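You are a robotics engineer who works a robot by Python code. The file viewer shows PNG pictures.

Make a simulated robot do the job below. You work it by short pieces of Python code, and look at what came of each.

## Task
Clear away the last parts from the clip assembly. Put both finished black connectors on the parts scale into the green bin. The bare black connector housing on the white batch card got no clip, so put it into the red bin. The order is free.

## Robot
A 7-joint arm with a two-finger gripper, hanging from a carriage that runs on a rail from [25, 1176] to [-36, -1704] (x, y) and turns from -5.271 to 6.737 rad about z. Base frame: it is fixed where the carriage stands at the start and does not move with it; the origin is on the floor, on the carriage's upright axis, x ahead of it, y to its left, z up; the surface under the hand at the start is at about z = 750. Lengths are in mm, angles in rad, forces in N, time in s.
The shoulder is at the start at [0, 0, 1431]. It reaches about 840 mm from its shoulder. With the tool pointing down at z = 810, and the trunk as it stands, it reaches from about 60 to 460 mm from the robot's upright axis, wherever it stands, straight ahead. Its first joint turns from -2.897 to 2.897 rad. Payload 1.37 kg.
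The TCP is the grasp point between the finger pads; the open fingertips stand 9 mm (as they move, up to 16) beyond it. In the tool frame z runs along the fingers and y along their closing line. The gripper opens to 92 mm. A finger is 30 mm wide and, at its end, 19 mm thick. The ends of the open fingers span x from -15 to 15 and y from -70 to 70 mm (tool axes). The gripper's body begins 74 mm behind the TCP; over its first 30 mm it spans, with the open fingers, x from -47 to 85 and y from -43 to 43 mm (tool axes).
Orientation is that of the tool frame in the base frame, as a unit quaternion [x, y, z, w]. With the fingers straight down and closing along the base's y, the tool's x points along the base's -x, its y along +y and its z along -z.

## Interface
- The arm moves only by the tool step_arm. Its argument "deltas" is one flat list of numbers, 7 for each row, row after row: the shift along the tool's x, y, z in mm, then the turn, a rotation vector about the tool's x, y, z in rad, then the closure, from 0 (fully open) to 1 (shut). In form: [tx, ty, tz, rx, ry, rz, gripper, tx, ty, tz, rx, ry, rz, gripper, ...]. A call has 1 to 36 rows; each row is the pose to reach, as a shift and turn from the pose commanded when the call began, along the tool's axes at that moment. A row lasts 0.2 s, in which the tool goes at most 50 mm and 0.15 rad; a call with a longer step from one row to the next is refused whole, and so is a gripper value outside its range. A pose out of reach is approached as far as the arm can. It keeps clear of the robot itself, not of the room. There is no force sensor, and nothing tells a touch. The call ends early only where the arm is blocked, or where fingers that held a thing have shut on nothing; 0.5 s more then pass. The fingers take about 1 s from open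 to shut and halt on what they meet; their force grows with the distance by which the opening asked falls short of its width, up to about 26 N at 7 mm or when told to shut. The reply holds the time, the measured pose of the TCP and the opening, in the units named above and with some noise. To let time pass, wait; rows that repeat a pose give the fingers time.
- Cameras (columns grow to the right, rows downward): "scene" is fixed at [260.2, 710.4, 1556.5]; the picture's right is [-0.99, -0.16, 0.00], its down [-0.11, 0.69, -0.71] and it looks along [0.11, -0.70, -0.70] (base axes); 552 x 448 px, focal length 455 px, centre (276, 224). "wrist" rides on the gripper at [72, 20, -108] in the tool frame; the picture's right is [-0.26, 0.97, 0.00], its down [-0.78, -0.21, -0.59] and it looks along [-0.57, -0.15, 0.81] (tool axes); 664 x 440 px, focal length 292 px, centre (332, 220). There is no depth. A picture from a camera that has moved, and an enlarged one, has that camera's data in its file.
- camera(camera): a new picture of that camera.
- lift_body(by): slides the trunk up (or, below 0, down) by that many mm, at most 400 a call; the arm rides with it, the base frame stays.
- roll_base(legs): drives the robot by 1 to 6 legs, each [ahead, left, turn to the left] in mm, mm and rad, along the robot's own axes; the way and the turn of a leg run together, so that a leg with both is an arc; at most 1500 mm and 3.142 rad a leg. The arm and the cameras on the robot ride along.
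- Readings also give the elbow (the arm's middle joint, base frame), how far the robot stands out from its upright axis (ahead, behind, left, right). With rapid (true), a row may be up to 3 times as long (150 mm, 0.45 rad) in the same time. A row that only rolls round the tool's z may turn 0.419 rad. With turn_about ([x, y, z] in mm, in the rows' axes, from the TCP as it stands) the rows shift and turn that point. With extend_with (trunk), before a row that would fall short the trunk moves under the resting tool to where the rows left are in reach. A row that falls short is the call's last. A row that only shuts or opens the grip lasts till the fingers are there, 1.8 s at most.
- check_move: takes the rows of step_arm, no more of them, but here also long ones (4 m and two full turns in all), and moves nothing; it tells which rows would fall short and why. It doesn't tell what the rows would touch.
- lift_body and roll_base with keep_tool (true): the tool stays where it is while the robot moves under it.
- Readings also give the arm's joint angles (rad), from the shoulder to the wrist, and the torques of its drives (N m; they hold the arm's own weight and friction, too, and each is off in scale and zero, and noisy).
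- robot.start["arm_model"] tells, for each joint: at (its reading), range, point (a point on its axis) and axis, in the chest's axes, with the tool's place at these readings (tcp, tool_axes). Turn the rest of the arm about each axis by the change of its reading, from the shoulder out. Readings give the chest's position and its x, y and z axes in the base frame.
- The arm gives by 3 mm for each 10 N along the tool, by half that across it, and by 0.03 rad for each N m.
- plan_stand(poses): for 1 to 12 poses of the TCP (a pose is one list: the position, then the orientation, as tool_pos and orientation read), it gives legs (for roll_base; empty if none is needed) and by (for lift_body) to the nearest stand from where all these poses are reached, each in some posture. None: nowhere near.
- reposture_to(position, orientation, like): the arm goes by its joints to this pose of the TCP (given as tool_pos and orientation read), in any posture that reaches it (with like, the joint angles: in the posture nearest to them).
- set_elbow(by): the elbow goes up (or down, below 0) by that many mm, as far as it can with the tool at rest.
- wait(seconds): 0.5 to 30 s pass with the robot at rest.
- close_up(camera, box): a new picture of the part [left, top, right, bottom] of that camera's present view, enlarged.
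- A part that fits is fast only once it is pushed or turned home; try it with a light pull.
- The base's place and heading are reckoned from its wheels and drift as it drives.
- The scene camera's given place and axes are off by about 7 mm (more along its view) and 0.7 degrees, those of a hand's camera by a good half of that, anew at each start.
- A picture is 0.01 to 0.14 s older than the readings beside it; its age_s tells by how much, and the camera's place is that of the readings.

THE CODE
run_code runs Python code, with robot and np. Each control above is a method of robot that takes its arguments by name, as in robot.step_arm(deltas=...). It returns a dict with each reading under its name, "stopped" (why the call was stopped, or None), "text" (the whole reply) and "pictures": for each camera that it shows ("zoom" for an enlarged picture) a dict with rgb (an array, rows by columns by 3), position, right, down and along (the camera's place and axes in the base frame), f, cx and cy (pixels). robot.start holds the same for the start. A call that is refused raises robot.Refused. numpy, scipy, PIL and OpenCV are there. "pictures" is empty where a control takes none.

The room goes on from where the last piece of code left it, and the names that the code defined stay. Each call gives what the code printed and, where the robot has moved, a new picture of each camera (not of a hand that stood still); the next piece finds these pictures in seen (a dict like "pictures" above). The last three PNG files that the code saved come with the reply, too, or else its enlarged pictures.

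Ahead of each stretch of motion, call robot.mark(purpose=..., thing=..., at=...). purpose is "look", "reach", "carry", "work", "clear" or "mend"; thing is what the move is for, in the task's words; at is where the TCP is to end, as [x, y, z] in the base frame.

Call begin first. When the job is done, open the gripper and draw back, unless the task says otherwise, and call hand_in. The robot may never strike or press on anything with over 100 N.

Request:
begin()

```text
The code runs in /workdir/runs/start0.
clock: 0.0
tool_pos: [311.5, 192.8, 1134.0]
orientation: [-0.001, 1.0, 0.0, 0.001]
gripper_width: 91.7
joint angles: [-0.716, -0.499, 1.66, 0.852, 0.0, -2.011, 0.716]
joint torques: [-0.42, 9.05, 12.7, 6.88, -0.69, -0.08, -0.09]
elbow: [62.7, 53.7, 1261.8]
trunk travel left (down, up): [-470.0, 190.0]
robot x, y, heading: [2.4, -1.6, -0.001]
stands out: [359.0, 138.0, 288.0, 129.0]
chest position: [-0.5, 0.1, 1430.9]
chest axes: [[1.0, 0.0, 0.0], [0.0, 1.0, 0.0], [0.0, 0.0, 1.0]]
at 0 s; pictures: scene, wrist
```

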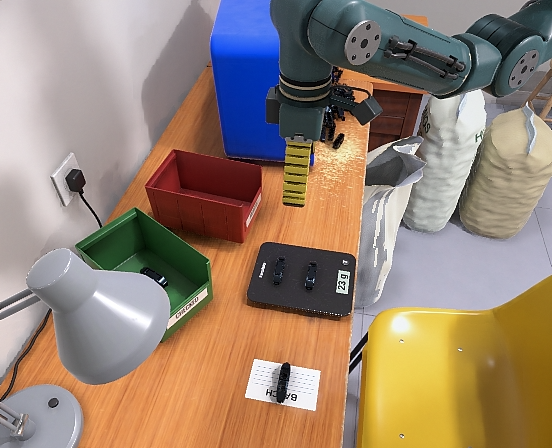

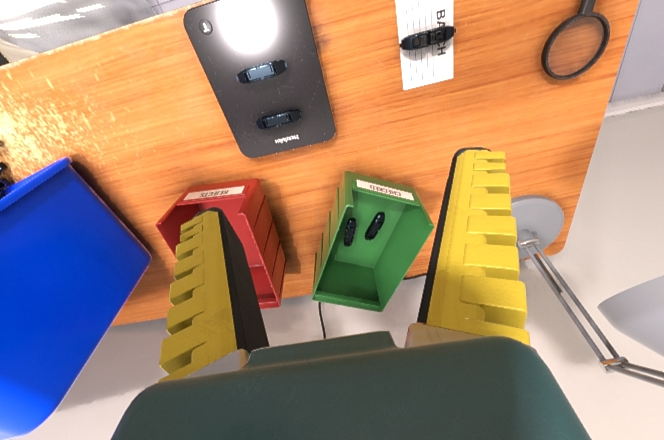

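```python
from PIL import Image
import json
print(robot.start.keys())
print(robot.start['arm_model'])
print(robot.start['text'])
for k,p in robot.start['pictures'].items():
    print(k,{a:(b if a!='rgb' else b.shape) for a,b in p.items()})
z1=robot.close_up(camera='scene',box=[235,225,365,330])
z2=robot.close_up(camera='scene',box=[230,340,340,425])
z3=robot.close_up(camera='scene',box=[60,130,280,350])
for i,z in enumerate([z1,z2,z3]):
    p=z['pictures']['zoom']
    print({a:(b if a!='rgb' else b.shape) for a,b in p.items()})
    Image.fromarray(p['rgb']).save(f'z{i}.png')
```

```text
dict_keys(['stopped', 'text', 'clock', 'tool_pos', 'orientation', 'gripper_width', 'joint angles', 'joint torques', 'elbow', 'trunk travel left (down, up)', 'robot x, y, heading', 'stands out', 'chest position', 'chest axes', 'pictures', 'arm_model'])
{'at': [-0.71628, -0.49969, 1.65998, 0.85155, -0.00052, -2.0101, 0.71593], 'range': [[-2.86234, 2.86234], [-1.15192, 2.16421], [-0.45379, 1.65806], [0.03491, 2.56563], [-2.86234, 2.86234], [-2.00713, 2.00713], [-3.00197, 3.00197]], 'point': [[0.0, 0.0, 98.3], [0.0, 0.0, 0.0], [-56.3, -49.0, -136.8], [62.0, 54.0, -166.8], [136.9, 119.2, -158.8], [311.6, 191.2, -74.2], [311.7, 191.2, -144.2]], 'axis': [[0.0, 0.0, -1.0], [0.6566, -0.7543, 0.0], [0.6566, -0.7543, 0.0], [0.6566, -0.7543, 0.0], [0.6821, 0.5937, 0.427], [0.6564, -0.7544, 0.0005], [0.0018, 0.0009, -1.0]], 'slides': [False, False, False, False, False, False, False], 'tcp': [312.0, 191.4, -297.1], 'tool_axes': [[-1.0, 0.0, -0.0018], [0.0, 1.0, 0.0009], [0.0018, 0.0009, -1.0]]}
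clock: 0.0
tool_pos: [311.5, 192.8, 1134.0]
orientation: [-0.001, 1.0, 0.0, 0.001]
gripper_width: 91.7
joint angles: [-0.716, -0.499, 1.66, 0.852, 0.0, -2.011, 0.716]
joint torques: [-0.42, 9.05, 12.7, 6.88, -0.69, -0.08, -0.09]
elbow: [62.7, 53.7, 1261.8]
trunk travel left (down, up): [-470.0, 190.0]
robot x, y, heading: [2.4, -1.6, -0.001]
stands out: [359.0, 138.0, 288.0, 129.0]
chest position: [-0.5, 0.1, 1430.9]
chest axes: [[1.0, 0.0, 0.0], [0.0, 1.0, 0.0], [0.0, 0.0, 1.0]]
scene {'position': array([ 260.2,  710.4, 1556.5]), 'right': array([-0.987 , -0.1608,  0.    ]), 'down': array([-0.1131,  0.6943, -0.7108]), 'along': array([ 0.1143, -0.7015, -0.7034]), 'f': 454.6, 'cx': 276.0, 'cy': 224.0, 'age_s': 0.132, 'rgb': (448, 552, 3)}
wrist {'position': array([ 239.1,  210.2, 1242.7]), 'right': array([0.2609, 0.9654, 0.0031]), 'down': array([ 0.778 , -0.2121,  0.5914]), 'along': array([ 0.5716, -0.1519, -0.8064]), 'f': 291.5, 'cx': 332.0, 'cy': 220.0, 'age_s': 0.118, 'rgb': (440, 664, 3)}
{'position': array([ 260.2,  710.4, 1556.5]), 'right': array([-0.987 , -0.1608,  0.    ]), 'down': array([-0.1131,  0.6943, -0.7108]), 'along': array([ 0.1143, -0.7015, -0.7034]), 'f': 1930.1, 'cx': 174.1, 'cy': -3.2, 'age_s': 0.132, 'rgb': (448, 552, 3)}
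{'position': array([ 260.2,  710.4, 1556.5]), 'right': array([-0.987 , -0.1608,  0.    ]), 'down': array([-0.1131,  0.6943, -0.7108]), 'along': array([ 0.1143, -0.7015, -0.7034]), 'f': 2281.1, 'cx': 230.8, 'cy': -571.4, 'age_s': 0.132, 'rgb': (448, 552, 3)}
{'position': array([ 260.2,  710.4, 1556.5]), 'right': array([-0.987 , -0.1608,  0.    ]), 'down': array([-0.1131,  0.6943, -0.7108]), 'along': array([ 0.1143, -0.7015, -0.7034]), 'f': 925.7, 'cx': 491.9, 'cy': 191.4, 'age_s': 0.132, 'rgb': (448, 552, 3)}
at 0 s; pictures: z0.png, z1.png, z2.png
```

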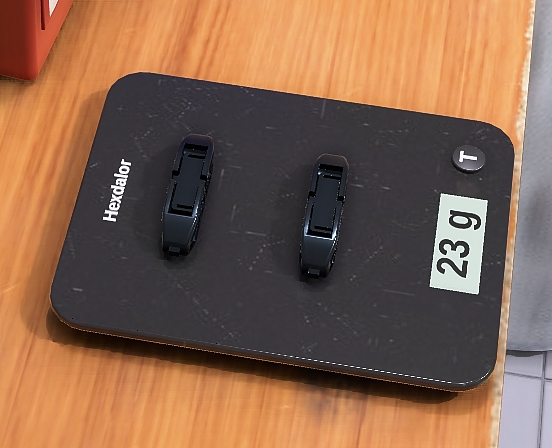

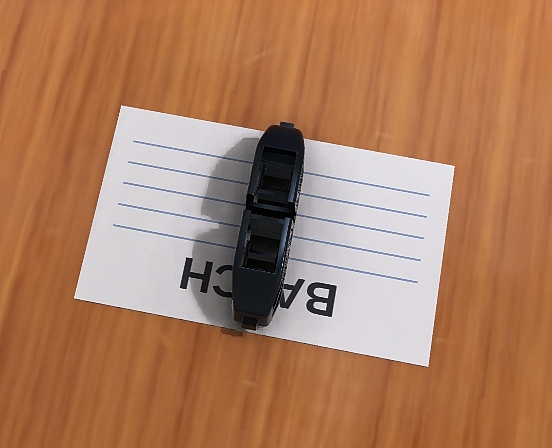

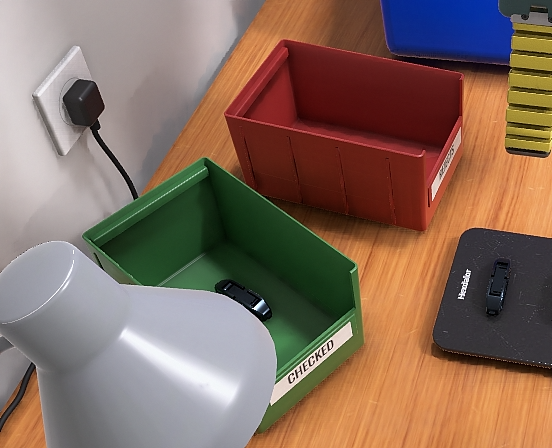

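```python
zs=[z1,z2,z3]
w1=robot.close_up(camera='wrist',box=[210,45,350,160])
w2=robot.close_up(camera='wrist',box=[360,0,495,95])
w3=robot.close_up(camera='wrist',box=[150,140,450,330])
for i,z in enumerate([w1,w2,w3]):
    p=z['pictures']['zoom']
    print({a:(b if a!='rgb' else b.shape) for a,b in p.items()})
    Image.fromarray(p['rgb']).save(f'w{i}.png')
```

```text
{'position': array([ 239.1,  210.2, 1242.7]), 'right': array([0.2609, 0.9654, 0.0031]), 'down': array([ 0.778 , -0.2121,  0.5914]), 'along': array([ 0.5716, -0.1519, -0.8064]), 'f': 1115.4, 'cx': 531.0, 'cy': 669.6, 'age_s': 0.118, 'rgb': (440, 664, 3)}
{'position': array([ 239.1,  210.2, 1242.7]), 'right': array([0.2609, 0.9654, 0.0031]), 'down': array([ 0.778 , -0.2121,  0.5914]), 'along': array([ 0.5716, -0.1519, -0.8064]), 'f': 1350.2, 'cx': -110.3, 'cy': 1018.9, 'age_s': 0.118, 'rgb': (440, 664, 3)}
{'position': array([ 239.1,  210.2, 1242.7]), 'right': array([0.2609, 0.9654, 0.0031]), 'down': array([ 0.778 , -0.2121,  0.5914]), 'along': array([ 0.5716, -0.1519, -0.8064]), 'f': 645.2, 'cx': 402.8, 'cy': 186.8, 'age_s': 0.118, 'rgb': (440, 664, 3)}
at 0 s; pictures: w0.png, w1.png, w2.png
```

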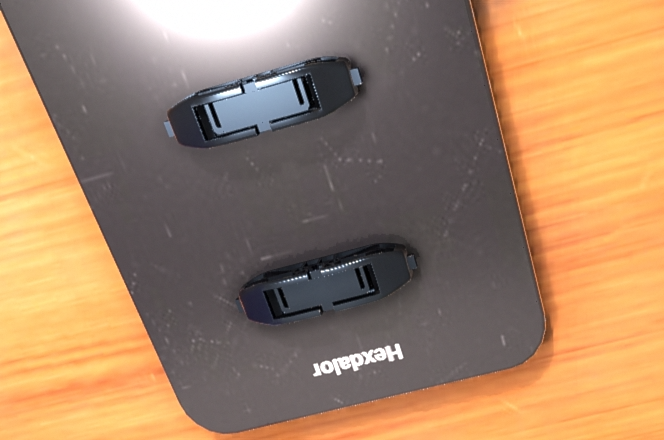

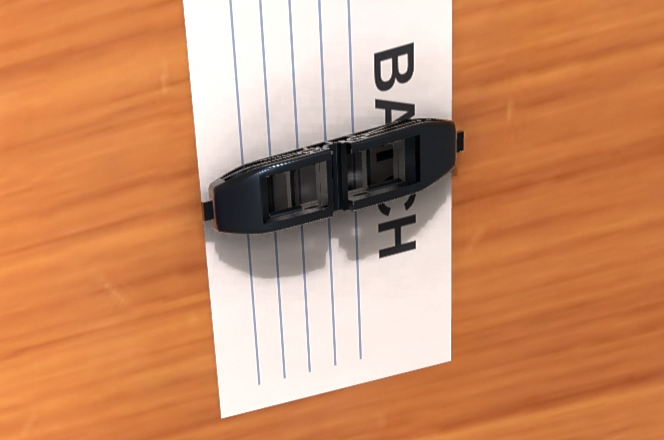

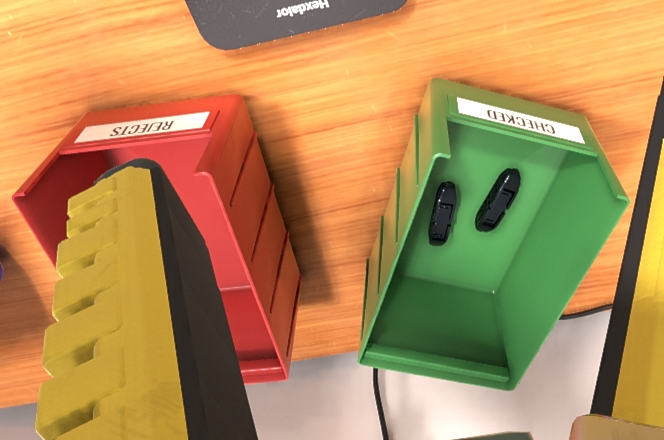

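```python
def ray(p,uv):
    d=p['along']+p['right']*(uv[0]-p['cx'])/p['f']+p['down']*(uv[1]-p['cy'])/p['f']
    return np.array(p['position'],float),d/np.linalg.norm(d)
def tri(obs):
    A=np.zeros((3,3));b=np.zeros(3);R=[]
    for p,uv in obs:
        o,d=ray(p,uv);M=np.eye(3)-np.outer(d,d);A+=M;b+=M@o;R.append((o,M))
    x=np.linalg.solve(A,b)
    return x,[round(float(np.linalg.norm(M@(x-o))),1) for o,M in R]
def onz(p,uv,z):
    o,d=ray(p,uv);return o+d*(z-o[2])/d[2]
def proj(p,x):
    v=np.array(x,float)-p['position'];return np.array([p['cx']+p['f']*(v@p['right'])/(v@p['along']),p['cy']+p['f']*(v@p['down'])/(v@p['along'])])
np.set_printoptions(precision=1,suppress=True)
Z=[z['pictures']['zoom'] for z in zs];W=[z['pictures']['zoom'] for z in (w1,w2,w3)]
pts={'card+x-y':(1,(122,105),(221,418)),'card+x+y':(1,(75,298),(451,360)),
'H-y':(1,(287,124),(205,211)),'H+y':(1,(249,323),(462,141)),
'A+y':(0,(313,271),(361,76)),'B+y':(0,(174,250),(414,262)),
'Actr':(0,(326,200),(254,106)),'Bctr':(0,(188,180),(321,291)),
'Hex H':(0,(110,221),(401,352)),'Hex r':(0,(125,159),(314,370)),
'G+x-y':(2,(206,158),(360,363)),'G+x+y':(2,(83,235),(513,389)),'Gf-y':(2,(356,264),(435,155)),
'R+x+y':(2,(225,114),(288,379)),'Rf+y':(2,(423,153),(207,172)),'Rf-y':(2,(463,73),(13,197)),
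'Rf+y bottom':(2,(425,231),(242,96)),'Gf-y bottom':(2,(364,343),(432,79))}
for k,(i,a,b) in pts.items():
    x,r=tri([(Z[i],a),(W[i],b)]);print(k,x,r)
```

```text
card+x-y [369.1 289.7 767.6] [1.4, 1.4]
card+x+y [371.7 364.4 764.4] [1.2, 1.2]
H-y [306.9 291.  774.9] [0.4, 0.4]
H+y [309.3 366.5 772. ] [0.5, 0.5]
A+y [285.2 137.8 806.8] [0.3, 0.3]
B+y [352.5 134.4 803.7] [1.8, 1.8]
Actr [283.4 100.3 815.8] [0.4, 0.4]
Bctr [351.   98.4 814.4] [2.1, 2.1]
Hex H [387.7 116.1 796.1] [2.2, 2.2]
Hex r [385.4  79.6 800.8] [3.6, 3.6]
G+x-y [669.   54.4 890.1] [7.9, 7.9]
G+x+y [747.5 175.  885.4] [8.6, 8.6]
Gf-y [474.3 168.9 892. ] [5.3, 5.3]
R+x+y [673.9 -14.4 890.8] [9.3, 9.3]
Rf+y [439.6  26.1 908. ] [6.7, 6.7]
Rf-y [ 421.3 -101.   915.3] [8.0, 8.0]
Rf+y bottom [445.4  23.4 789.5] [4.1, 4.1]
Gf-y bottom [479.  171.1 771.6] [3.6, 3.6]
at 0 s; pictures: none, as the robot has not moved
```

```python
def cu(cam,box,name=None,scale=2):
    p=robot.close_up(camera=cam,box=box)['pictures']['zoom']
    if name: show(p,name,scale)
    return p
import cv2
def show(p,name,scale=2,gamma=1.0,grid=True,marks=[]):
    im=(255*(p['rgb']/255.)**gamma).astype(np.uint8)
    im=cv2.resize(im,None,fx=scale,fy=scale,interpolation=cv2.INTER_CUBIC)
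    for m in marks:
        u=proj(p,m)*scale;cv2.drawMarker(im,(int(round(u[0])),int(round(u[1]))),(255,0,255),cv2.MARKER_CROSS,12,1)
    Image.fromarray(im).save(name)
sg=cu('scene',[245,115,355,215],'a.png')
ws=cu('wrist',[160,0,400,165],'b.png')
show(robot.start['pictures']['scene'],'c.png')
```

```text
at 0 s; pictures: a.png, b.png, c.png
```

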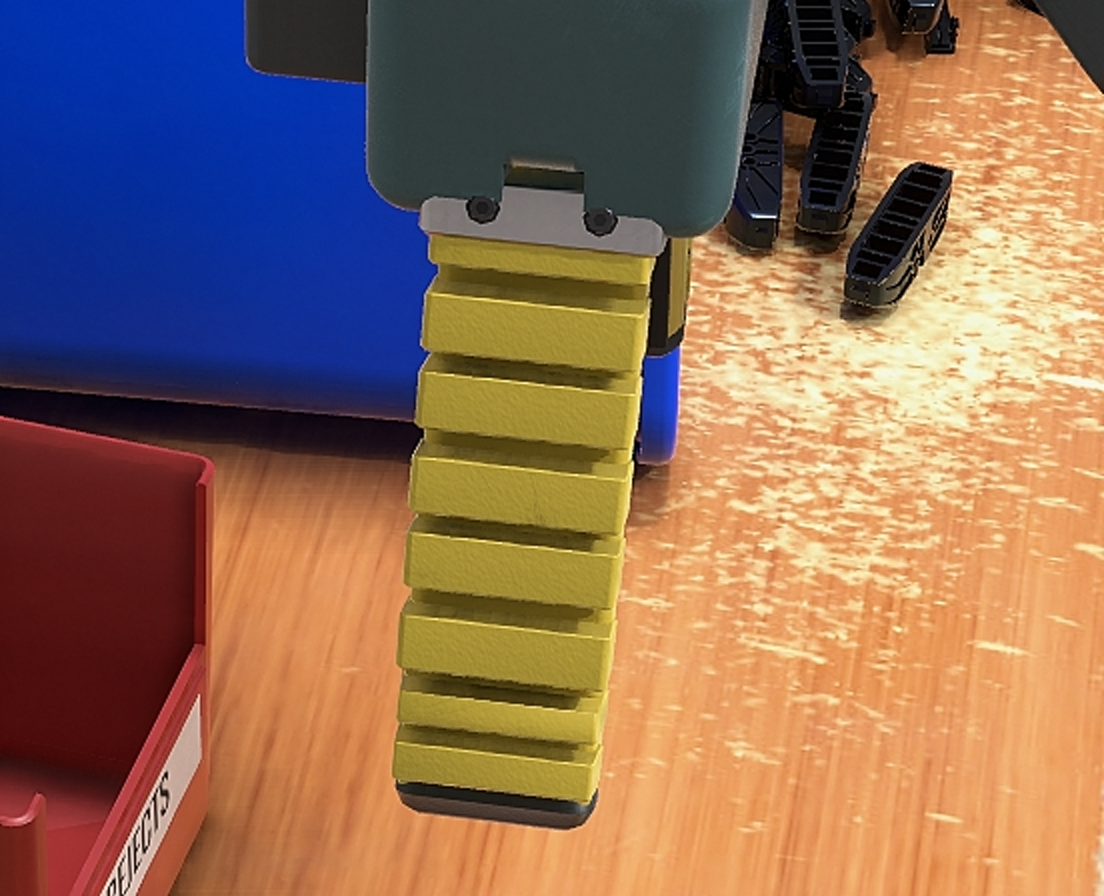

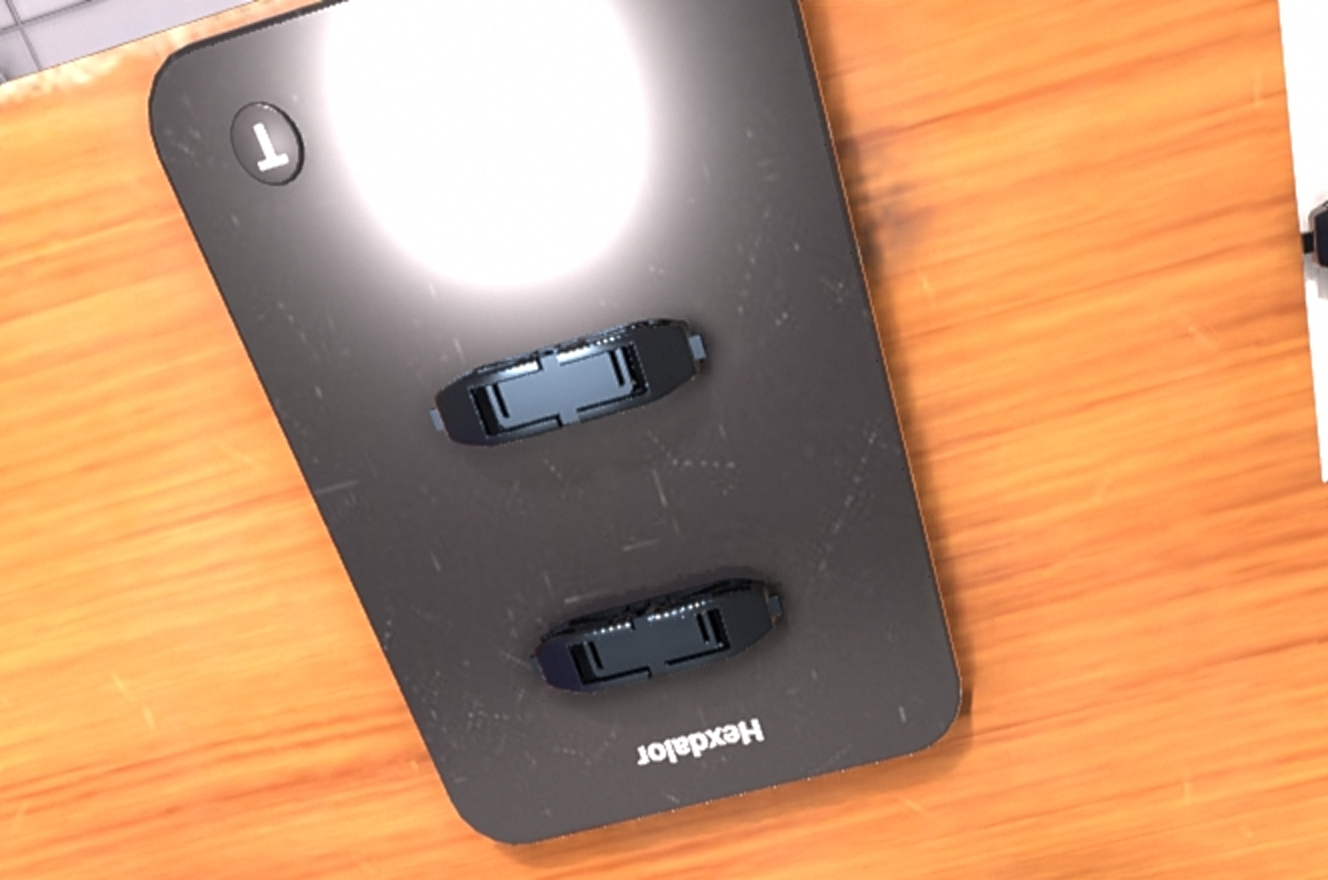

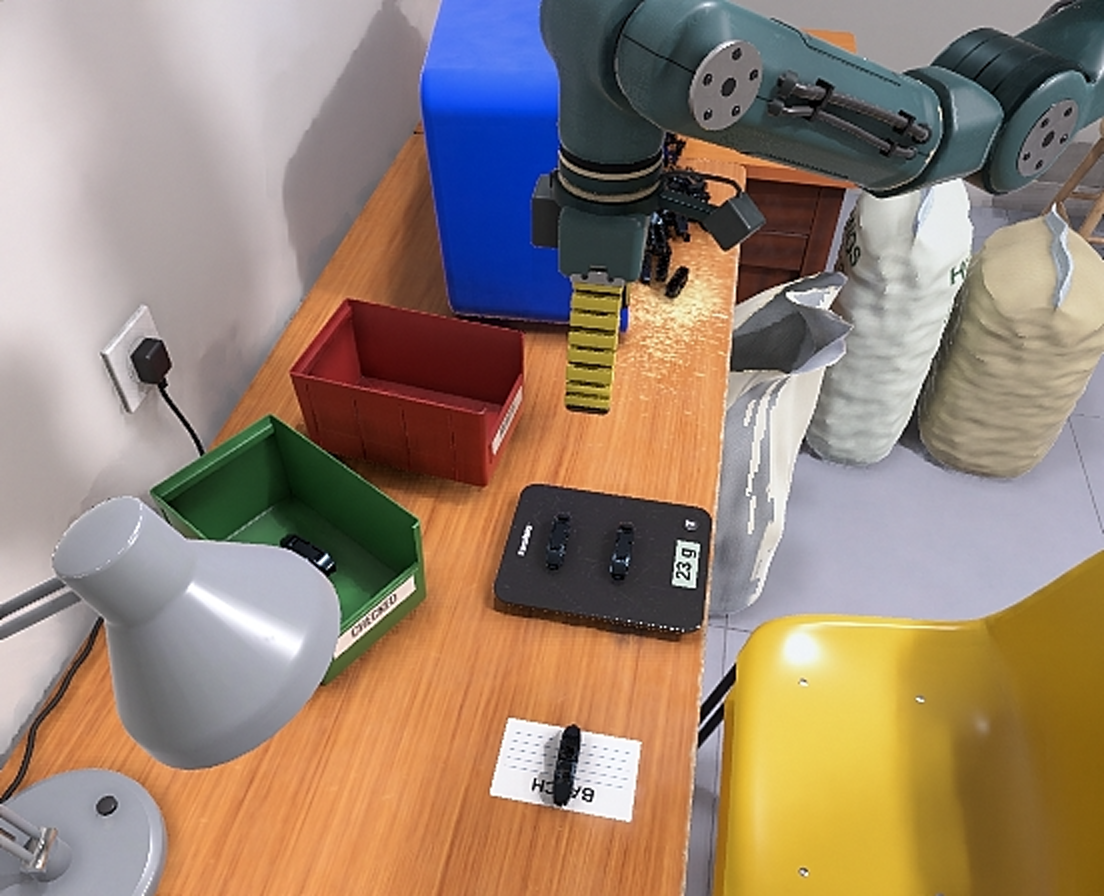

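```python
from scipy.spatial.transform import Rotation as Rot, Slerp
from scipy.optimize import least_squares
def corr(p,c):
    # c: 6 offsets in camera's own axes
    B=np.stack([p['right'],p['down'],p['along']],1)
    B2=B@Rot.from_rotvec(c[3:6]).as_matrix()
    q=dict(p);q['position']=p['position']+B@c[:3];q['right'],q['down'],q['along']=B2.T
    return q
OBS={}
def add(k,cam,p,uv): OBS.setdefault(k,[]).append((cam,p,np.array(uv,float)))
for k,(i,a,b) in pts.items():
    add(k,'s',Z[i],a);add(k,'w',W[i],b)
add('T','s',Z[0],(468,157));add('T','w',ws,(133.5,72.5))
LEVEL={'table':['card+x-y','card+x+y','Rf+y bottom','Gf-y bottom'],'rim':['G+x-y','G+x+y','Gf-y','R+x+y','Rf+y','Rf-y'],'sc':['Hex H','Hex r'],'ct':['Actr','Bctr'],'tab':['A+y','B+y'],'htab':['H-y','H+y']}
KNOWN=[]
def BA(table_sig=5,verbose=True):
    keys=list(OBS)
    X0=np.array([tri([(p,uv) for c,p,uv in OBS[k]])[0] for k in keys])
    def res(v):
        C={'s':v[:6]*[1,1,1,.001,.001,.001],'w':v[6:12]*[1,1,1,.001,.001,.001]};X=dict(zip(keys,v[12:].reshape(-1,3)));r=[]
        for k in keys:
            for c,p,uv in OBS[k]:
                q=corr(p,C[c]);dist=(X[k]-q['position'])@q['along']
                s=2.5 if (k[0] in 'GR') else 0.6
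                r+=list((proj(q,X[k])-uv)/p['f']*dist/s)
        for c,p,uv,x,s in KNOWN:
            q=corr(p,C[c]);dist=(x-q['position'])@q['along'];r+=list((proj(q,x)-uv)/p['f']*dist/s)
        for g,ks in LEVEL.items():
            zz=np.array([X[k][2] for k in ks]);w=np.array([1/2.5 if k[0] in 'GR' else 1/.4 for k in ks]);m=(zz*w*w).sum()/(w*w).sum();r+=list((zz-m)*w)
            if g=='table': r.append((m-750)/table_sig)
        r+=list(v[:3]/[5,5,9])+list(v[3:6]/9)+list(v[6:9]/3.5)+list(v[9:12]/6)
        return np.array(r)
    s=least_squares(res,np.r_[np.zeros(12),X0.ravel()])
    v=s.x;C={'s':v[:6]*[1,1,1,.001,.001,.001],'w':v[6:12]*[1,1,1,.001,.001,.001]};X=dict(zip(keys,v[12:].reshape(-1,3)))
    sd=np.sqrt(np.diag(np.linalg.inv(s.jac.T@s.jac)))
    if verbose:
        print('cost',s.cost,'cams',v[:12],'sd',sd[:12])
        for i,k in enumerate(keys): print(k,X[k],'sd',sd[12+3*i:15+3*i],tri([(corr(p,C[c]),uv) for c,p,uv in OBS[k]])[1])
    return C,X
C,X=BA()
for c in (np.zeros(6),C['s']):
  for yy in (46,56,65):
    print([proj(corr(sg,c),[311.5+dx,192.8+yy,1125])*2 for dx in (15,-15)])
```

```text
cost 6.04186496558189 cams [ -1.2   2.4   7.2 -12.2  -2.9  -1.   -0.3   0.9  -2.1  -2.6  -1.3  -0.5] sd [4.1 4.3 6.5 5.  4.9 5.6 3.3 3.1 3.  5.2 5.3 4.9]
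card+x-y [373.9 292.4 748.8] sd [4.2 4.2 4.5] [0.1, 0.1]
card+x+y [375.8 369.1 748.8] sd [4.2 4.2 4.5] [0.1, 0.1]
H-y [310.1 293.7 756.2] sd [4.  4.1 4.5] [0.0, 0.0]
H+y [312.1 371.2 756.3] sd [4.  4.2 4.5] [0.1, 0.1]
A+y [288.9 130.9 775.2] sd [4.  4.3 4.7] [0.1, 0.1]
B+y [359.  128.6 775.1] sd [4.2 4.3 4.7] [0.1, 0.1]
Actr [287.2  89.9 781.3] sd [4.1 4.4 4.8] [0.1, 0.1]
Bctr [358.4  88.6 781.3] sd [4.3 4.5 4.8] [0.1, 0.1]
Hex H [395.9 109.2 766.6] sd [4.4 4.4 4.8] [0.7, 0.7]
Hex r [394.6  68.6 766.7] sd [4.4 4.7 4.8] [0.6, 0.6]
G+x-y [678.8  52.2 876.2] sd [6.6 5.5 5. ] [0.1, 0.1]
G+x+y [754.8 176.7 875.8] sd [7.1 5.1 4.9] [1.3, 1.3]
Gf-y [482.2 168.1 875.8] sd [4.9 4.6 4.9] [0.7, 0.7]
R+x+y [684.2 -18.4 876.1] sd [6.8 6.1 5. ] [0.6, 0.6]
Rf+y [452.9  10.1 876.7] sd [4.9 5.6 5.1] [0.9, 0.9]
Rf-y [ 436.5 -133.   876.3] sd [5.1 7.1 5.2] [0.4, 0.4]
Rf+y bottom [459.6   6.3 749.4] sd [5.3 5.9 5.1] [0.8, 0.8]
Gf-y bottom [488.1 169.3 748.7] sd [5.2 4.9 5. ] [0.4, 0.4]
T [217.1  37.3 766.6] sd [4.2 4.9 5.7] [0.0, 0.0]
[array([403. , 797.6]), array([592.2, 818.2])]
[array([393.4, 840.1]), array([584.6, 861.3])]
[array([384.6, 879.2]), array([577.7, 900.8])]
[array([423.6, 730.2]), array([615.2, 751.2])]
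[array([414. , 773.1]), array([607.6, 794.6])]
[array([405.1, 812.5]), array([600.6, 834.4])]
at 0 s; pictures: none, as the robot has not moved
```

```python
KNOWN.append(('s',sg,np.array([494.5,817.])/2,np.array([311.5,192.8+65,1125.]),2.5))
C,X=BA(verbose=False)
wg=cu('wrist',[300,160,450,320],'a.png')
show(wg,'a.png',gamma=.7)
sgb=cu('scene',[70,200,225,345],'b.png')
show(robot.start['pictures']['wrist'],'c.png')
S0=corr(robot.start['pictures']['scene'],C['s']);W0=corr(robot.start['pictures']['wrist'],C['w'])
for k in X: print(k,X[k])
W2=corr(W[2],C['w'])
print('green parts',[onz(W2,u,762) for u in [(447,182),(437,245),(514,169),(483,231)]])
print('green f+y',onz(W2,(628,200),876))
print('blue',onz(S0,(226,157),750),onz(S0,(313,166),750))
print('lamp',tri([(S0,(115,330)),(W0,(650,310))]))
```

```text
card+x-y [373.  292.8 748.7]
card+x+y [374.9 369.4 748.7]
H-y [309.2 294.1 756.1]
H+y [311.2 371.6 756.2]
A+y [288.  131.3 775. ]
B+y [358.  129.  774.9]
Actr [286.3  90.3 781. ]
Bctr [357.5  89.  781.1]
Hex H [394.9 109.6 766.4]
Hex r [393.6  69.  766.5]
G+x-y [677.7  52.6 875.9]
G+x+y [753.7 177.1 875.5]
Gf-y [481.2 168.4 875.5]
R+x+y [683.1 -17.9 875.8]
Rf+y [451.9  10.6 876.4]
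Rf-y [ 435.5 -132.5  876. ]
Rf+y bottom [458.5   6.9 749.3]
Gf-y bottom [487.1 169.7 748.6]
T [216.2  37.8 766.3]
green parts [array([586.7, 159.1, 762. ]), array([659.6, 132.3, 762. ]), array([588.4, 221.3, 762. ]), array([653.7, 180. , 762. ])]
green f+y [554.3 293.6 876. ]
blue [ 577.9 -314.7  750. ] [ 325.4 -313.7  750. ]
lamp (array([ 516.3,  437.8, 1071.5]), [16.6, 16.6])
at 0 s; pictures: a.png, b.png, c.png
```

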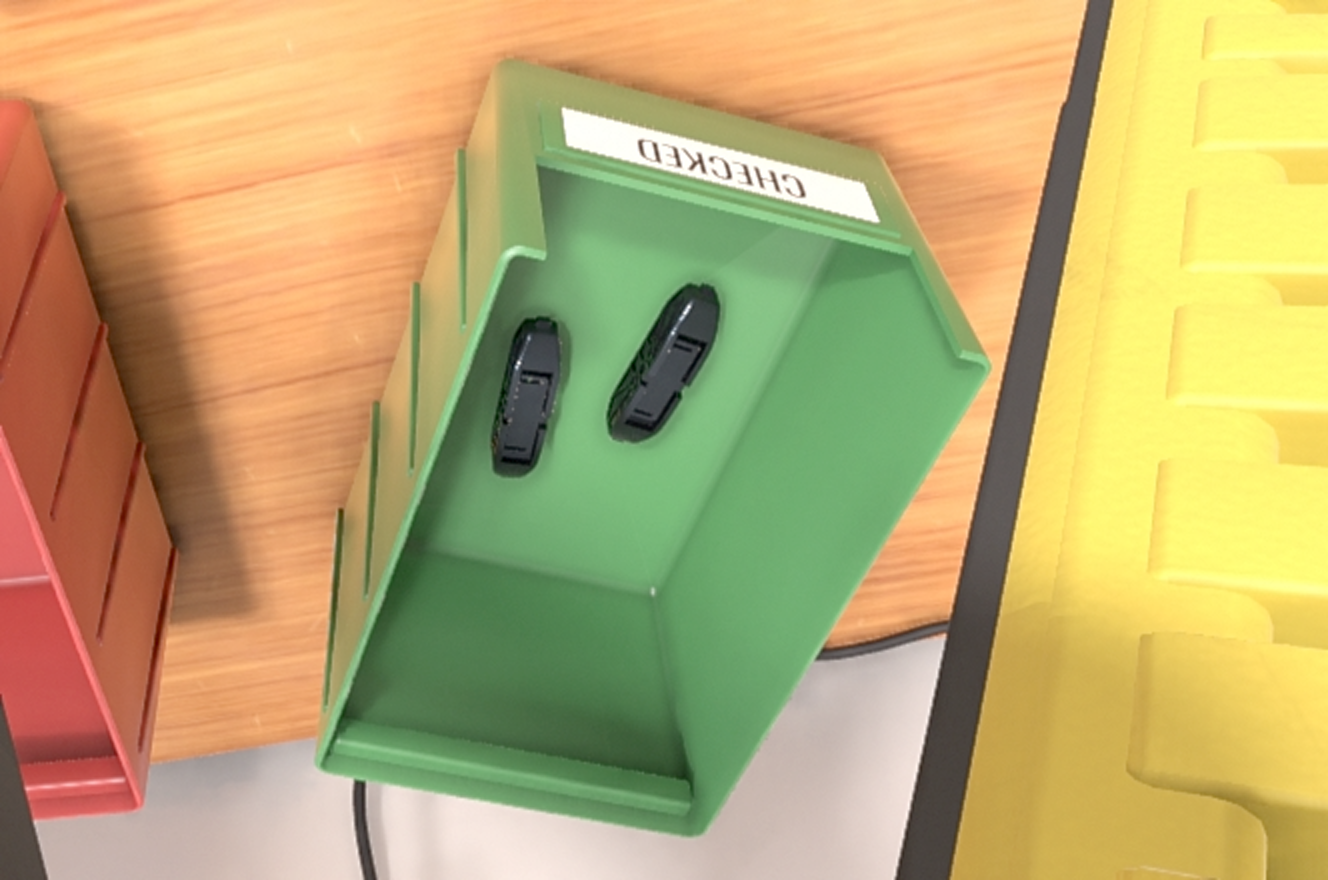

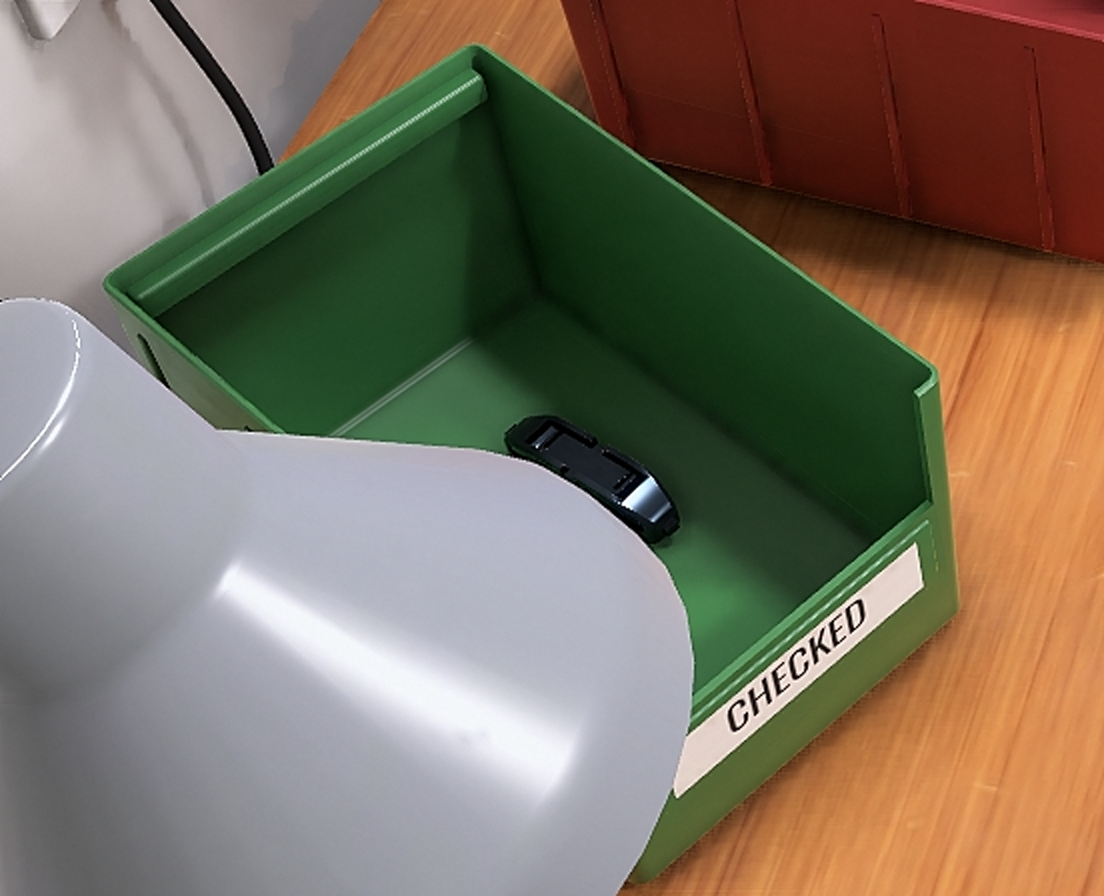

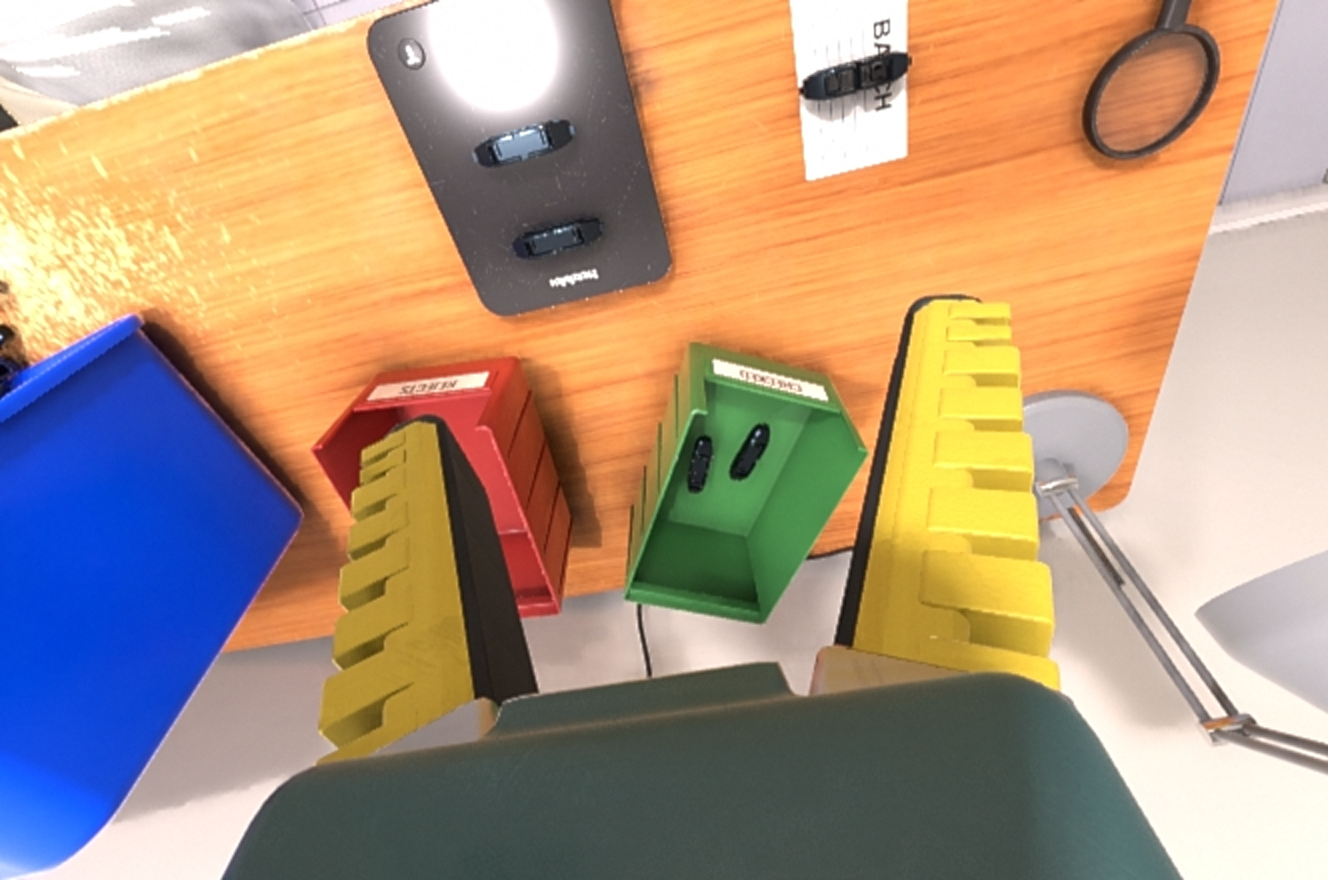

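```python
def Ryaw(deg,pitch=0,roll=0):
    a=np.radians(deg);x=np.array([np.cos(a),np.sin(a),0]);z=np.array([0,0,-1.]);y=np.cross(z,x)
    return Rot.from_matrix(np.stack([x,y,z],1))*Rot.from_rotvec([0,np.radians(pitch),0])*Rot.from_rotvec([np.radians(roll),0,0])
def pose(p,R): return [float(a) for a in p]+[float(a) for a in R.as_quat()]
print('front wall top',tri([(corr(sgb,C['s']),(930/2,503/2)),(corr(wg,C['w']),(540/2,165/2))]))
print('post inner top',tri([(corr(sgb,C['s']),(918/2,392/2)),(corr(wg,C['w']),(545/2,256/2))]))
print('floor corner',onz(corr(sgb,C['s']),(541/2,292/2),752),onz(corr(wg,C['w']),(653/2,592/2),752))
P=[pose([310,333,760],Ryaw(90)),pose([286,90,778],Ryaw(90)),pose([357,89,778],Ryaw(90)),pose([286,90,900],Ryaw(90)),
   pose([568,203,762],Ryaw(150)),pose([568,203,915],Ryaw(150)),pose([520,-70,762],Ryaw(173)),pose([520,-70,915],Ryaw(173))]
r=robot.plan_stand(poses=P);print(r['text'])
AM=robot.start['arm_model']
def fk(q,full=False):
    T=np.eye(4);ptsj=[]
    for i in range(7):
        a=np.array(AM['axis'][i]);a=a/np.linalg.norm(a);p=np.array(AM['point'][i]);ptsj.append((T@np.r_[p,1])[:3])
        R=Rot.from_rotvec(a*(q[i]-AM['at'][i])).as_matrix();M=np.eye(4);M[:3,:3]=R;M[:3,3]=p-R@p;T=T@M
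    p=(T@np.r_[AM['tcp'],1])[:3];R=T[:3,:3]@np.array(AM['tool_axes']).T
    return (p,R,ptsj) if full else (p,R)
rg=np.array(AM['range'])
def ik(p,R,chest,q0):
    def f(q):
        a,b=fk(q);return np.r_[a+chest-p,300*(Rot.from_matrix(b)*R.inv()).as_rotvec(),0.5*(q-q0)]
    s=least_squares(f,np.clip(q0,rg[:,0]+1e-4,rg[:,1]-1e-4),bounds=(rg[:,0],rg[:,1]));return s.x,np.linalg.norm(s.fun[:6])
for ch in ([0,0,1230],[0,0,1180],[0,0,1130],[2,100,1230],[2,100,1180]):
    print(ch);q=np.array(AM['at'])
    for pp in P:
        q,e=ik(np.array(pp[:3]),Rot.from_quat(pp[3:]),np.array(ch),q);J=fk(q,True)[2]
        print('  ',pp[:3],'err %.1f'%e,np.round(q,2).tolist(),J[2]+ch,J[3]+ch)
```

```text
front wall top (array([487. , 179.3, 820.8]), [1.0, 1.0])
post inner top (array([484.7, 177.9, 875. ]), [0.2, 0.2])
floor corner [679.7  57.2 752. ] [750.4 173.8 752. ]
legs: None
by: None
[0, 0, 1230]
   [310.0, 333.0, 760.0] err 0.0 [-0.95, 0.05, 1.01, 0.48, 0.0, -1.53, 2.53] [   4.7    6.7 1074.4] [  93.2  131.6 1028.6]
   [286.0, 90.0, 778.0] err 0.0 [-0.51, -0.75, 1.26, 1.19, 0.0, -1.7, 2.08] [ -92.9  -51.7 1116. ] [  0.3   0.2 997.2]
   [357.0, 89.0, 778.0] err 0.0 [-0.41, -0.41, 1.16, 0.95, 0.0, -1.7, 1.98] [ -57.2  -24.8 1087.2] [ 63.9  27.7 997.2]
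   [286.0, 90.0, 900.0] err 0.0 [-0.51, -0.83, 1.56, 1.28, 0.0, -2.01, 2.08] [-100.4  -55.9 1124.7] [  13.     7.3 1031.7]
   [568.0, 203.0, 762.0] err 32.5 [-0.45, 1.17, -0.22, 0.34, -0.0, -1.23, 0.97] [ 129.5   62.5 1169.8] [ 262.1  126.5 1108.1]
   [568.0, 203.0, 915.0] err 0.0 [-0.44, 1.29, -0.04, 0.32, 0.0, -1.57, 0.97] [ 135.3   64.3 1187.1] [ 278.9  132.5 1172.1]
   [520.0, -70.0, 762.0] err 0.0 [0.02, 0.67, 0.09, 0.81, 0.0, -1.57, 0.1] [  97.2   -1.8 1108.2] [ 229.9   -4.2 1019.3]
   [520.0, -70.0, 915.0] err 0.0 [0.02, 0.65, 0.32, 1.04, 0.0, -2.01, 0.1] [  94.    -1.7 1105.7] [ 242.4   -4.5 1046.7]
[0, 0, 1180]
   [310.0, 333.0, 760.0] err 0.0 [-0.95, 0.01, 1.14, 0.51, 0.0, -1.66, 2.53] [   0.8    1.1 1024.2] [ 91.2 128.7 991.9]
   [286.0, 90.0, 778.0] err 0.0 [-0.51, -0.78, 1.36, 1.27, 0.0, -1.84, 2.08] [ -96.2  -53.5 1069.7] [  3.1   1.8 957.5]
   [357.0, 89.0, 778.0] err 0.0 [-0.41, -0.44, 1.26, 1.01, 0.0, -1.83, 1.98] [ -60.2  -26.1 1038.7] [ 66.6  28.9 958.8]
   [286.0, 90.0, 900.0] err 27.2 [-0.52, -0.91, 1.66, 1.32, -0.02, -2.01, 2.08] [-107.2  -61.  1084.8] [  7.   4. 994.]
   [568.0, 203.0, 762.0] err 18.1 [-0.45, 1.25, -0.22, 0.34, -0.0, -1.34, 0.97] [ 133.5   64.  1131.2] [ 270.2  129.5 1081.2]
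   [568.0, 203.0, 915.0] err 0.0 [-0.44, 1.25, 0.02, 0.48, 0.0, -1.75, 0.97] [ 133.8   63.6 1131.5] [ 277.6  131.9 1119.7]
   [520.0, -70.0, 762.0] err 0.0 [0.02, 0.65, 0.12, 0.98, 0.0, -1.75, 0.1] [  94.8   -1.8 1056.3] [228.3  -4.2 968.7]
   [520.0, -70.0, 915.0] err 0.0 [0.02, 0.56, 0.78, 0.67, 0.0, -2.01, 0.1] [  82.7   -1.5 1047.9] [ 242.4   -4.5 1046.7]
[0, 0, 1130]
   [310.0, 333.0, 760.0] err 0.0 [-0.95, -0.0, 1.24, 0.54, 0.0, -1.78, 2.53] [  0.    0.  974.2] [ 91.8 129.6 956.8]
   [286.0, 90.0, 778.0] err 0.0 [-0.51, -0.78, 1.43, 1.33, 0.0, -1.98, 2.08] [ -95.6  -53.2 1019.1] [ 11.2   6.2 916.3]
   [357.0, 89.0, 778.0] err 0.0 [-0.41, -0.42, 1.34, 1.06, 0.0, -1.97, 1.98] [-58.7 -25.4 987.9] [ 74.1  32.2 920.5]
   [286.0, 90.0, 900.0] err 62.8 [-0.53, -0.97, 1.66, 1.46, -0.04, -2.01, 2.09] [-110.5  -65.3 1041.6] [ -1.8  -1.  943.8]
   [568.0, 203.0, 762.0] err 6.9 [-0.44, 1.33, -0.22, 0.34, -0.0, -1.44, 0.97] [ 136.7   65.1 1093. ] [ 276.7  131.9 1055.4]
   [568.0, 203.0, 915.0] err 0.0 [-0.44, 1.32, 0.03, 0.5, 0.0, -1.85, 0.97] [ 136.3   64.8 1091.1] [ 280.5  133.3 1090.8]
   [520.0, -70.0, 762.0] err 0.0 [0.02, 0.67, 0.15, 1.08, 0.0, -1.89, 0.1] [  96.5   -1.8 1007.7] [233.8  -4.3 926.1]
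   [520.0, -70.0, 915.0] err 0.0 [0.02, 0.61, 1.02, 0.37, 0.0, -2.01, 0.1] [  89.1   -1.6 1002.1] [ 242.4   -4.5 1046.7]
[2, 100, 1230]
   [310.0, 333.0, 760.0] err 0.0 [-0.8, -0.36, 1.28, 0.65, 0.0, -1.57, 2.38] [ -36.1   60.4 1084.2] [  64.5  165.  1017.4]
   [286.0, 90.0, 778.0] err 0.0 [-0.18, -0.91, 1.42, 1.12, 0.0, -1.64, 1.75] [-118.8   78.1 1134. ] [ -13.    97.3 1016. ]
   [357.0, 89.0, 778.0] err 0.0 [-0.14, -0.53, 1.32, 0.87, 0.0, -1.66, 1.71] [ -75.7   89.1 1095.3] [  58.2  107.9 1010.4]
   [286.0, 90.0, 900.0] err 0.0 [-0.18, -0.91, 1.56, 1.36, 0.0, -2.01, 1.75] [-119.3   78.  1134.6] [   0.9   99.8 1031.7]
   [568.0, 203.0, 762.0] err 11.1 [-0.29, 1.16, -0.22, 0.34, -0.0, -1.26, 0.81] [ 139.2  140.5 1168.1] [ 279.7  182.1 1104.8]
   [568.0, 203.0, 915.0] err 0.0 [-0.29, 0.96, 0.12, 0.75, 0.0, -1.83, 0.81] [ 124.4  135.9 1140.4] [ 272.1  179.2 1098. ]
   [520.0, -70.0, 762.0] err 0.0 [0.21, 0.85, -0.03, 0.66, 0.0, -1.48, -0.08] [ 116.7   76.  1127.3] [ 251.7   47.8 1046.8]
   [520.0, -70.0, 915.0] err 0.0 [0.21, 0.77, 0.23, 0.95, 0.0, -1.95, -0.08] [ 107.8   77.9 1117.8] [ 254.7   47.2 1063.2]
[2, 100, 1180]
   [310.0, 333.0, 760.0] err 0.0 [-0.8, -0.4, 1.39, 0.71, 0.0, -1.7, 2.38] [ -40.5   55.8 1036.7] [ 63.1 163.5 980.5]
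   [286.0, 90.0, 778.0] err 0.0 [-0.18, -0.95, 1.51, 1.22, 0.0, -1.78, 1.75] [-122.7   77.4 1089.3] [-12.3  97.4 975.6]
   [357.0, 89.0, 778.0] err 0.0 [-0.14, -0.56, 1.41, 0.94, 0.0, -1.79, 1.71] [ -79.4   88.5 1047.6] [ 59.6 108.1 971.3]
   [286.0, 90.0, 900.0] err 27.1 [-0.19, -1.01, 1.66, 1.42, -0.02, -2.01, 1.75] [-127.6   74.9 1097.2] [ -7.9  98.1 994.1]
   [568.0, 203.0, 762.0] err 0.0 [-0.29, 1.04, 0.04, 0.36, 0.0, -1.44, 0.81] [ 130.6  137.7 1100.5] [ 278.3  181.  1057.8]
   [568.0, 203.0, 915.0] err 0.0 [-0.29, 0.93, 0.39, 0.57, 0.0, -1.89, 0.81] [ 121.7  135.1 1086.6] [ 274.9  180.  1080.9]
   [520.0, -70.0, 762.0] err 0.0 [0.21, 0.69, 0.3, 0.63, 0.0, -1.62, -0.08] [  99.3   79.7 1060. ] [ 245.9   49.  1004.6]
   [520.0, -70.0, 915.0] err 0.0 [0.21, 0.73, 0.53, 0.74, 0.0, -2.0, -0.08] [ 103.2   78.8 1063.4] [ 258.9   46.3 1048.7]
at 0 s; pictures: scene, wrist
```

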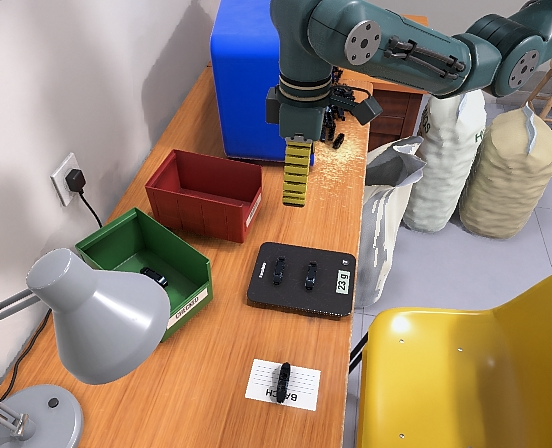

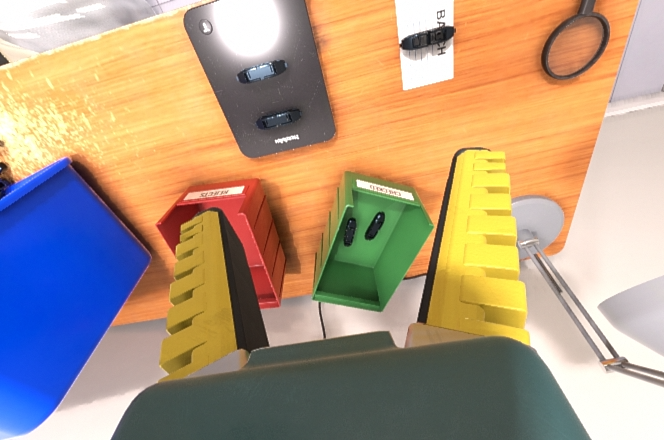

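```python
print('chair',onz(S0,(380,312),450),onz(S0,(495,310),450),[onz(S0,(552,277),z) for z in (600,700,800,900)])
print('sack',[onz(S0,(420,140),z) for z in (600,700,800)])
G0=np.array([517.8,231,0]);gu=np.array([.863,-.505,0]);gv=np.array([.505,.863,0]);ez=np.array([0,0,1.])
R0=np.array([443.7,-61,0]);ru=np.array([.9925,-.122,0]);rv=np.array([.122,.9925,0])
Gp=lambda u,v,z:G0+gu*u+gv*v+ez*z
Rp=lambda u,v,z:R0+ru*u+rv*v+ez*z
PP={'H':pose([310,333,760],Ryaw(90)),'A':pose([286,90,778],Ryaw(90)),'B':pose([357,89,778],Ryaw(90)),'Aup':pose([286,90,840],Ryaw(90)),
 'G':pose(Gp(55,-5,764),Ryaw(150)),'Gup':pose(Gp(55,-5,900),Ryaw(150)),'R':pose(Rp(70,0,762),Ryaw(173)),'Rup':pose(Rp(70,0,900),Ryaw(173))}
for ks in (list(PP),['G'],['G','Gup'],['G','Gup','A','B','Aup'],['H','R','Rup']):
    print(ks,robot.plan_stand(poses=[PP[k] for k in ks])['text'].replace('\n',' '))
for ch in ([3,140,1200],[3,140,1180],[3,180,1200]):
    print(ch);q=np.array(AM['at'])
    for k,pp in PP.items():
        q,e=ik(np.array(pp[:3]),Rot.from_quat(pp[3:]),np.array(ch),q);J=fk(q,True)[2]
        print('  ',k,np.array(pp[:3]),'err %.1f'%e,np.round(q,2).tolist(),J[2]+ch,J[3]+ch)
```

```text
chair [ 89.5 -62.1 450. ] [-234.8 -122.4  450. ] [array([-332.3, -140.3,  600. ]), array([-269.8,  -51. ,  700. ]), array([-207.2,   38.3,  800. ]), array([-144.7,  127.6,  900. ])]
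sack [array([ -24.9, -716.4,  600. ]), array([   5.3, -566.4,  700. ]), array([  35.4, -416.4,  800. ])]
['H', 'A', 'B', 'Aup', 'G', 'Gup', 'R', 'Rup'] legs: None by: None
['G'] legs: [[3.3, 157.8, 0.0]] by: -400.0
['G', 'Gup'] legs: [[3.6, 173.6, 0.0]] by: -400.0
['G', 'Gup', 'A', 'B', 'Aup'] legs: None by: None
['H', 'R', 'Rup'] legs: [[-0.4, -20.5, 0.0]] by: -300.0
[3, 140, 1200]
   H [310. 333. 760.] err 0.0 [-0.73, -0.53, 1.41, 0.77, 0.0, -1.65, 2.3] [ -55.5   87.8 1065.3] [ 51.1 182.9 993.8]
   A [286.  90. 778.] err 0.0 [-0.04, -0.94, 1.51, 1.14, 0.0, -1.71, 1.61] [-123.   135.3 1108.4] [ -9.3 139.6 996.3]
   B [357.  89. 778.] err 0.0 [-0.03, -0.55, 1.4, 0.87, 0.0, -1.72, 1.6] [ -78.1  137.8 1067. ] [ 62.3 141.6 991. ]
   Aup [286.  90. 840.] err 0.0 [-0.04, -0.93, 1.55, 1.29, 0.0, -1.91, 1.61] [-121.5  135.4 1106.4] [ -2.5 139.8 999.9]
   G [562.7 198.9 764. ] err 0.0 [-0.21, 0.89, 0.18, 0.37, 0.0, -1.44, 0.74] [ 121.8  165.6 1102.5] [ 271.9  198.  1058.6]
   Gup [562.7 198.9 900. ] err 0.0 [-0.21, 0.78, 0.5, 0.55, 0.0, -1.84, 0.74] [ 110.6  163.2 1089.7] [ 266.4  196.8 1079.4]
   R [513.2 -69.5 762. ] err 0.0 [0.28, 0.76, 0.27, 0.47, 0.0, -1.51, -0.16] [ 106.6  110.2 1087.5] [ 252.8   68.2 1038.6]
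   Rup [513.2 -69.5 900. ] err 0.0 [0.28, 0.71, 0.55, 0.62, 0.0, -1.88, -0.16] [ 100.3  112.  1081.5] [ 253.2   68.1 1067. ]
[3, 140, 1180]
   H [310. 333. 760.] err 0.0 [-0.73, -0.54, 1.45, 0.79, 0.0, -1.7, 2.3] [ -57.    86.5 1046.5] [ 50.9 182.8 978.9]
   A [286.  90. 778.] err 0.0 [-0.04, -0.96, 1.55, 1.17, 0.0, -1.76, 1.61] [-124.3  135.3 1090.2] [ -8.6 139.6 980.1]
   B [357.  89. 778.] err 0.0 [-0.03, -0.56, 1.44, 0.9, 0.0, -1.78, 1.6] [ -79.2  137.8 1047.6] [ 63.2 141.6 975.5]
   Aup [286.  90. 840.] err 0.0 [-0.04, -0.92, 1.57, 1.31, 0.0, -1.97, 1.61] [-120.9  135.4 1085.5] [  1.6 140.  983.2]
   G [562.7 198.9 764. ] err 0.0 [-0.21, 0.83, 0.29, 0.39, 0.0, -1.51, 0.74] [ 115.8  164.3 1075.2] [ 267.7  197.1 1038.7]
   Gup [562.7 198.9 900. ] err 0.0 [-0.21, 0.79, 0.56, 0.51, 0.0, -1.87, 0.74] [ 111.6  163.4 1070.7] [ 267.7  197.1 1071.4]
   R [513.2 -69.5 762. ] err 0.0 [0.28, 0.72, 0.37, 0.47, 0.0, -1.56, -0.16] [ 101.8  111.6 1062.9] [ 250.3   68.9 1022.6]
   Rup [513.2 -69.5 900. ] err 0.0 [0.28, 0.71, 0.62, 0.57, 0.0, -1.91, -0.16] [ 101.1  111.8 1062.3] [ 254.6   67.7 1059.8]
[3, 180, 1200]
   H [310. 333. 760.] err 0.0 [-0.64, -0.64, 1.45, 0.84, 0.0, -1.66, 2.21] [ -71.5  124.6 1074.8] [ 38.7 206.6 993.3]
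   A [286.  90. 778.] err 0.0 [0.1, -0.9, 1.53, 1.07, 0.0, -1.7, 1.47] [-118.9  192.6 1103.7] [  0.4 180.3 998.3]
   B [357.  89. 778.] err 0.0 [0.09, -0.51, 1.41, 0.82, 0.0, -1.71, 1.49] [ -73.1  186.5 1064.2] [ 70.  174.3 994.3]
   Aup [286.  90. 840.] err 0.0 [0.1, -0.89, 1.57, 1.22, 0.0, -1.9, 1.47] [-117.6  192.5 1102. ] [   6.7  179.6 1002.5]
   G [562.7 198.9 764. ] err 0.0 [-0.14, 0.85, 0.23, 0.37, 0.0, -1.45, 0.67] [ 119.3  196.6 1097.7] [ 271.9  218.4 1055.9]
   Gup [562.7 198.9 900. ] err 0.0 [-0.14, 0.76, 0.55, 0.53, 0.0, -1.84, 0.67] [ 109.   195.1 1086.8] [ 266.9  217.7 1079.9]
   R [513.2 -69.5 762. ] err 0.0 [0.35, 1.0, 0.05, 0.35, 0.0, -1.4, -0.23] [ 126.1  135.3 1115.5] [ 269.6   83.2 1068.8]
   Rup [513.2 -69.5 900. ] err 0.0 [0.35, 0.84, 0.41, 0.59, 0.0, -1.84, -0.23] [ 111.8  140.5 1095.7] [ 261.1   86.2 1079.6]
at 0 s; pictures: scene, wrist
```

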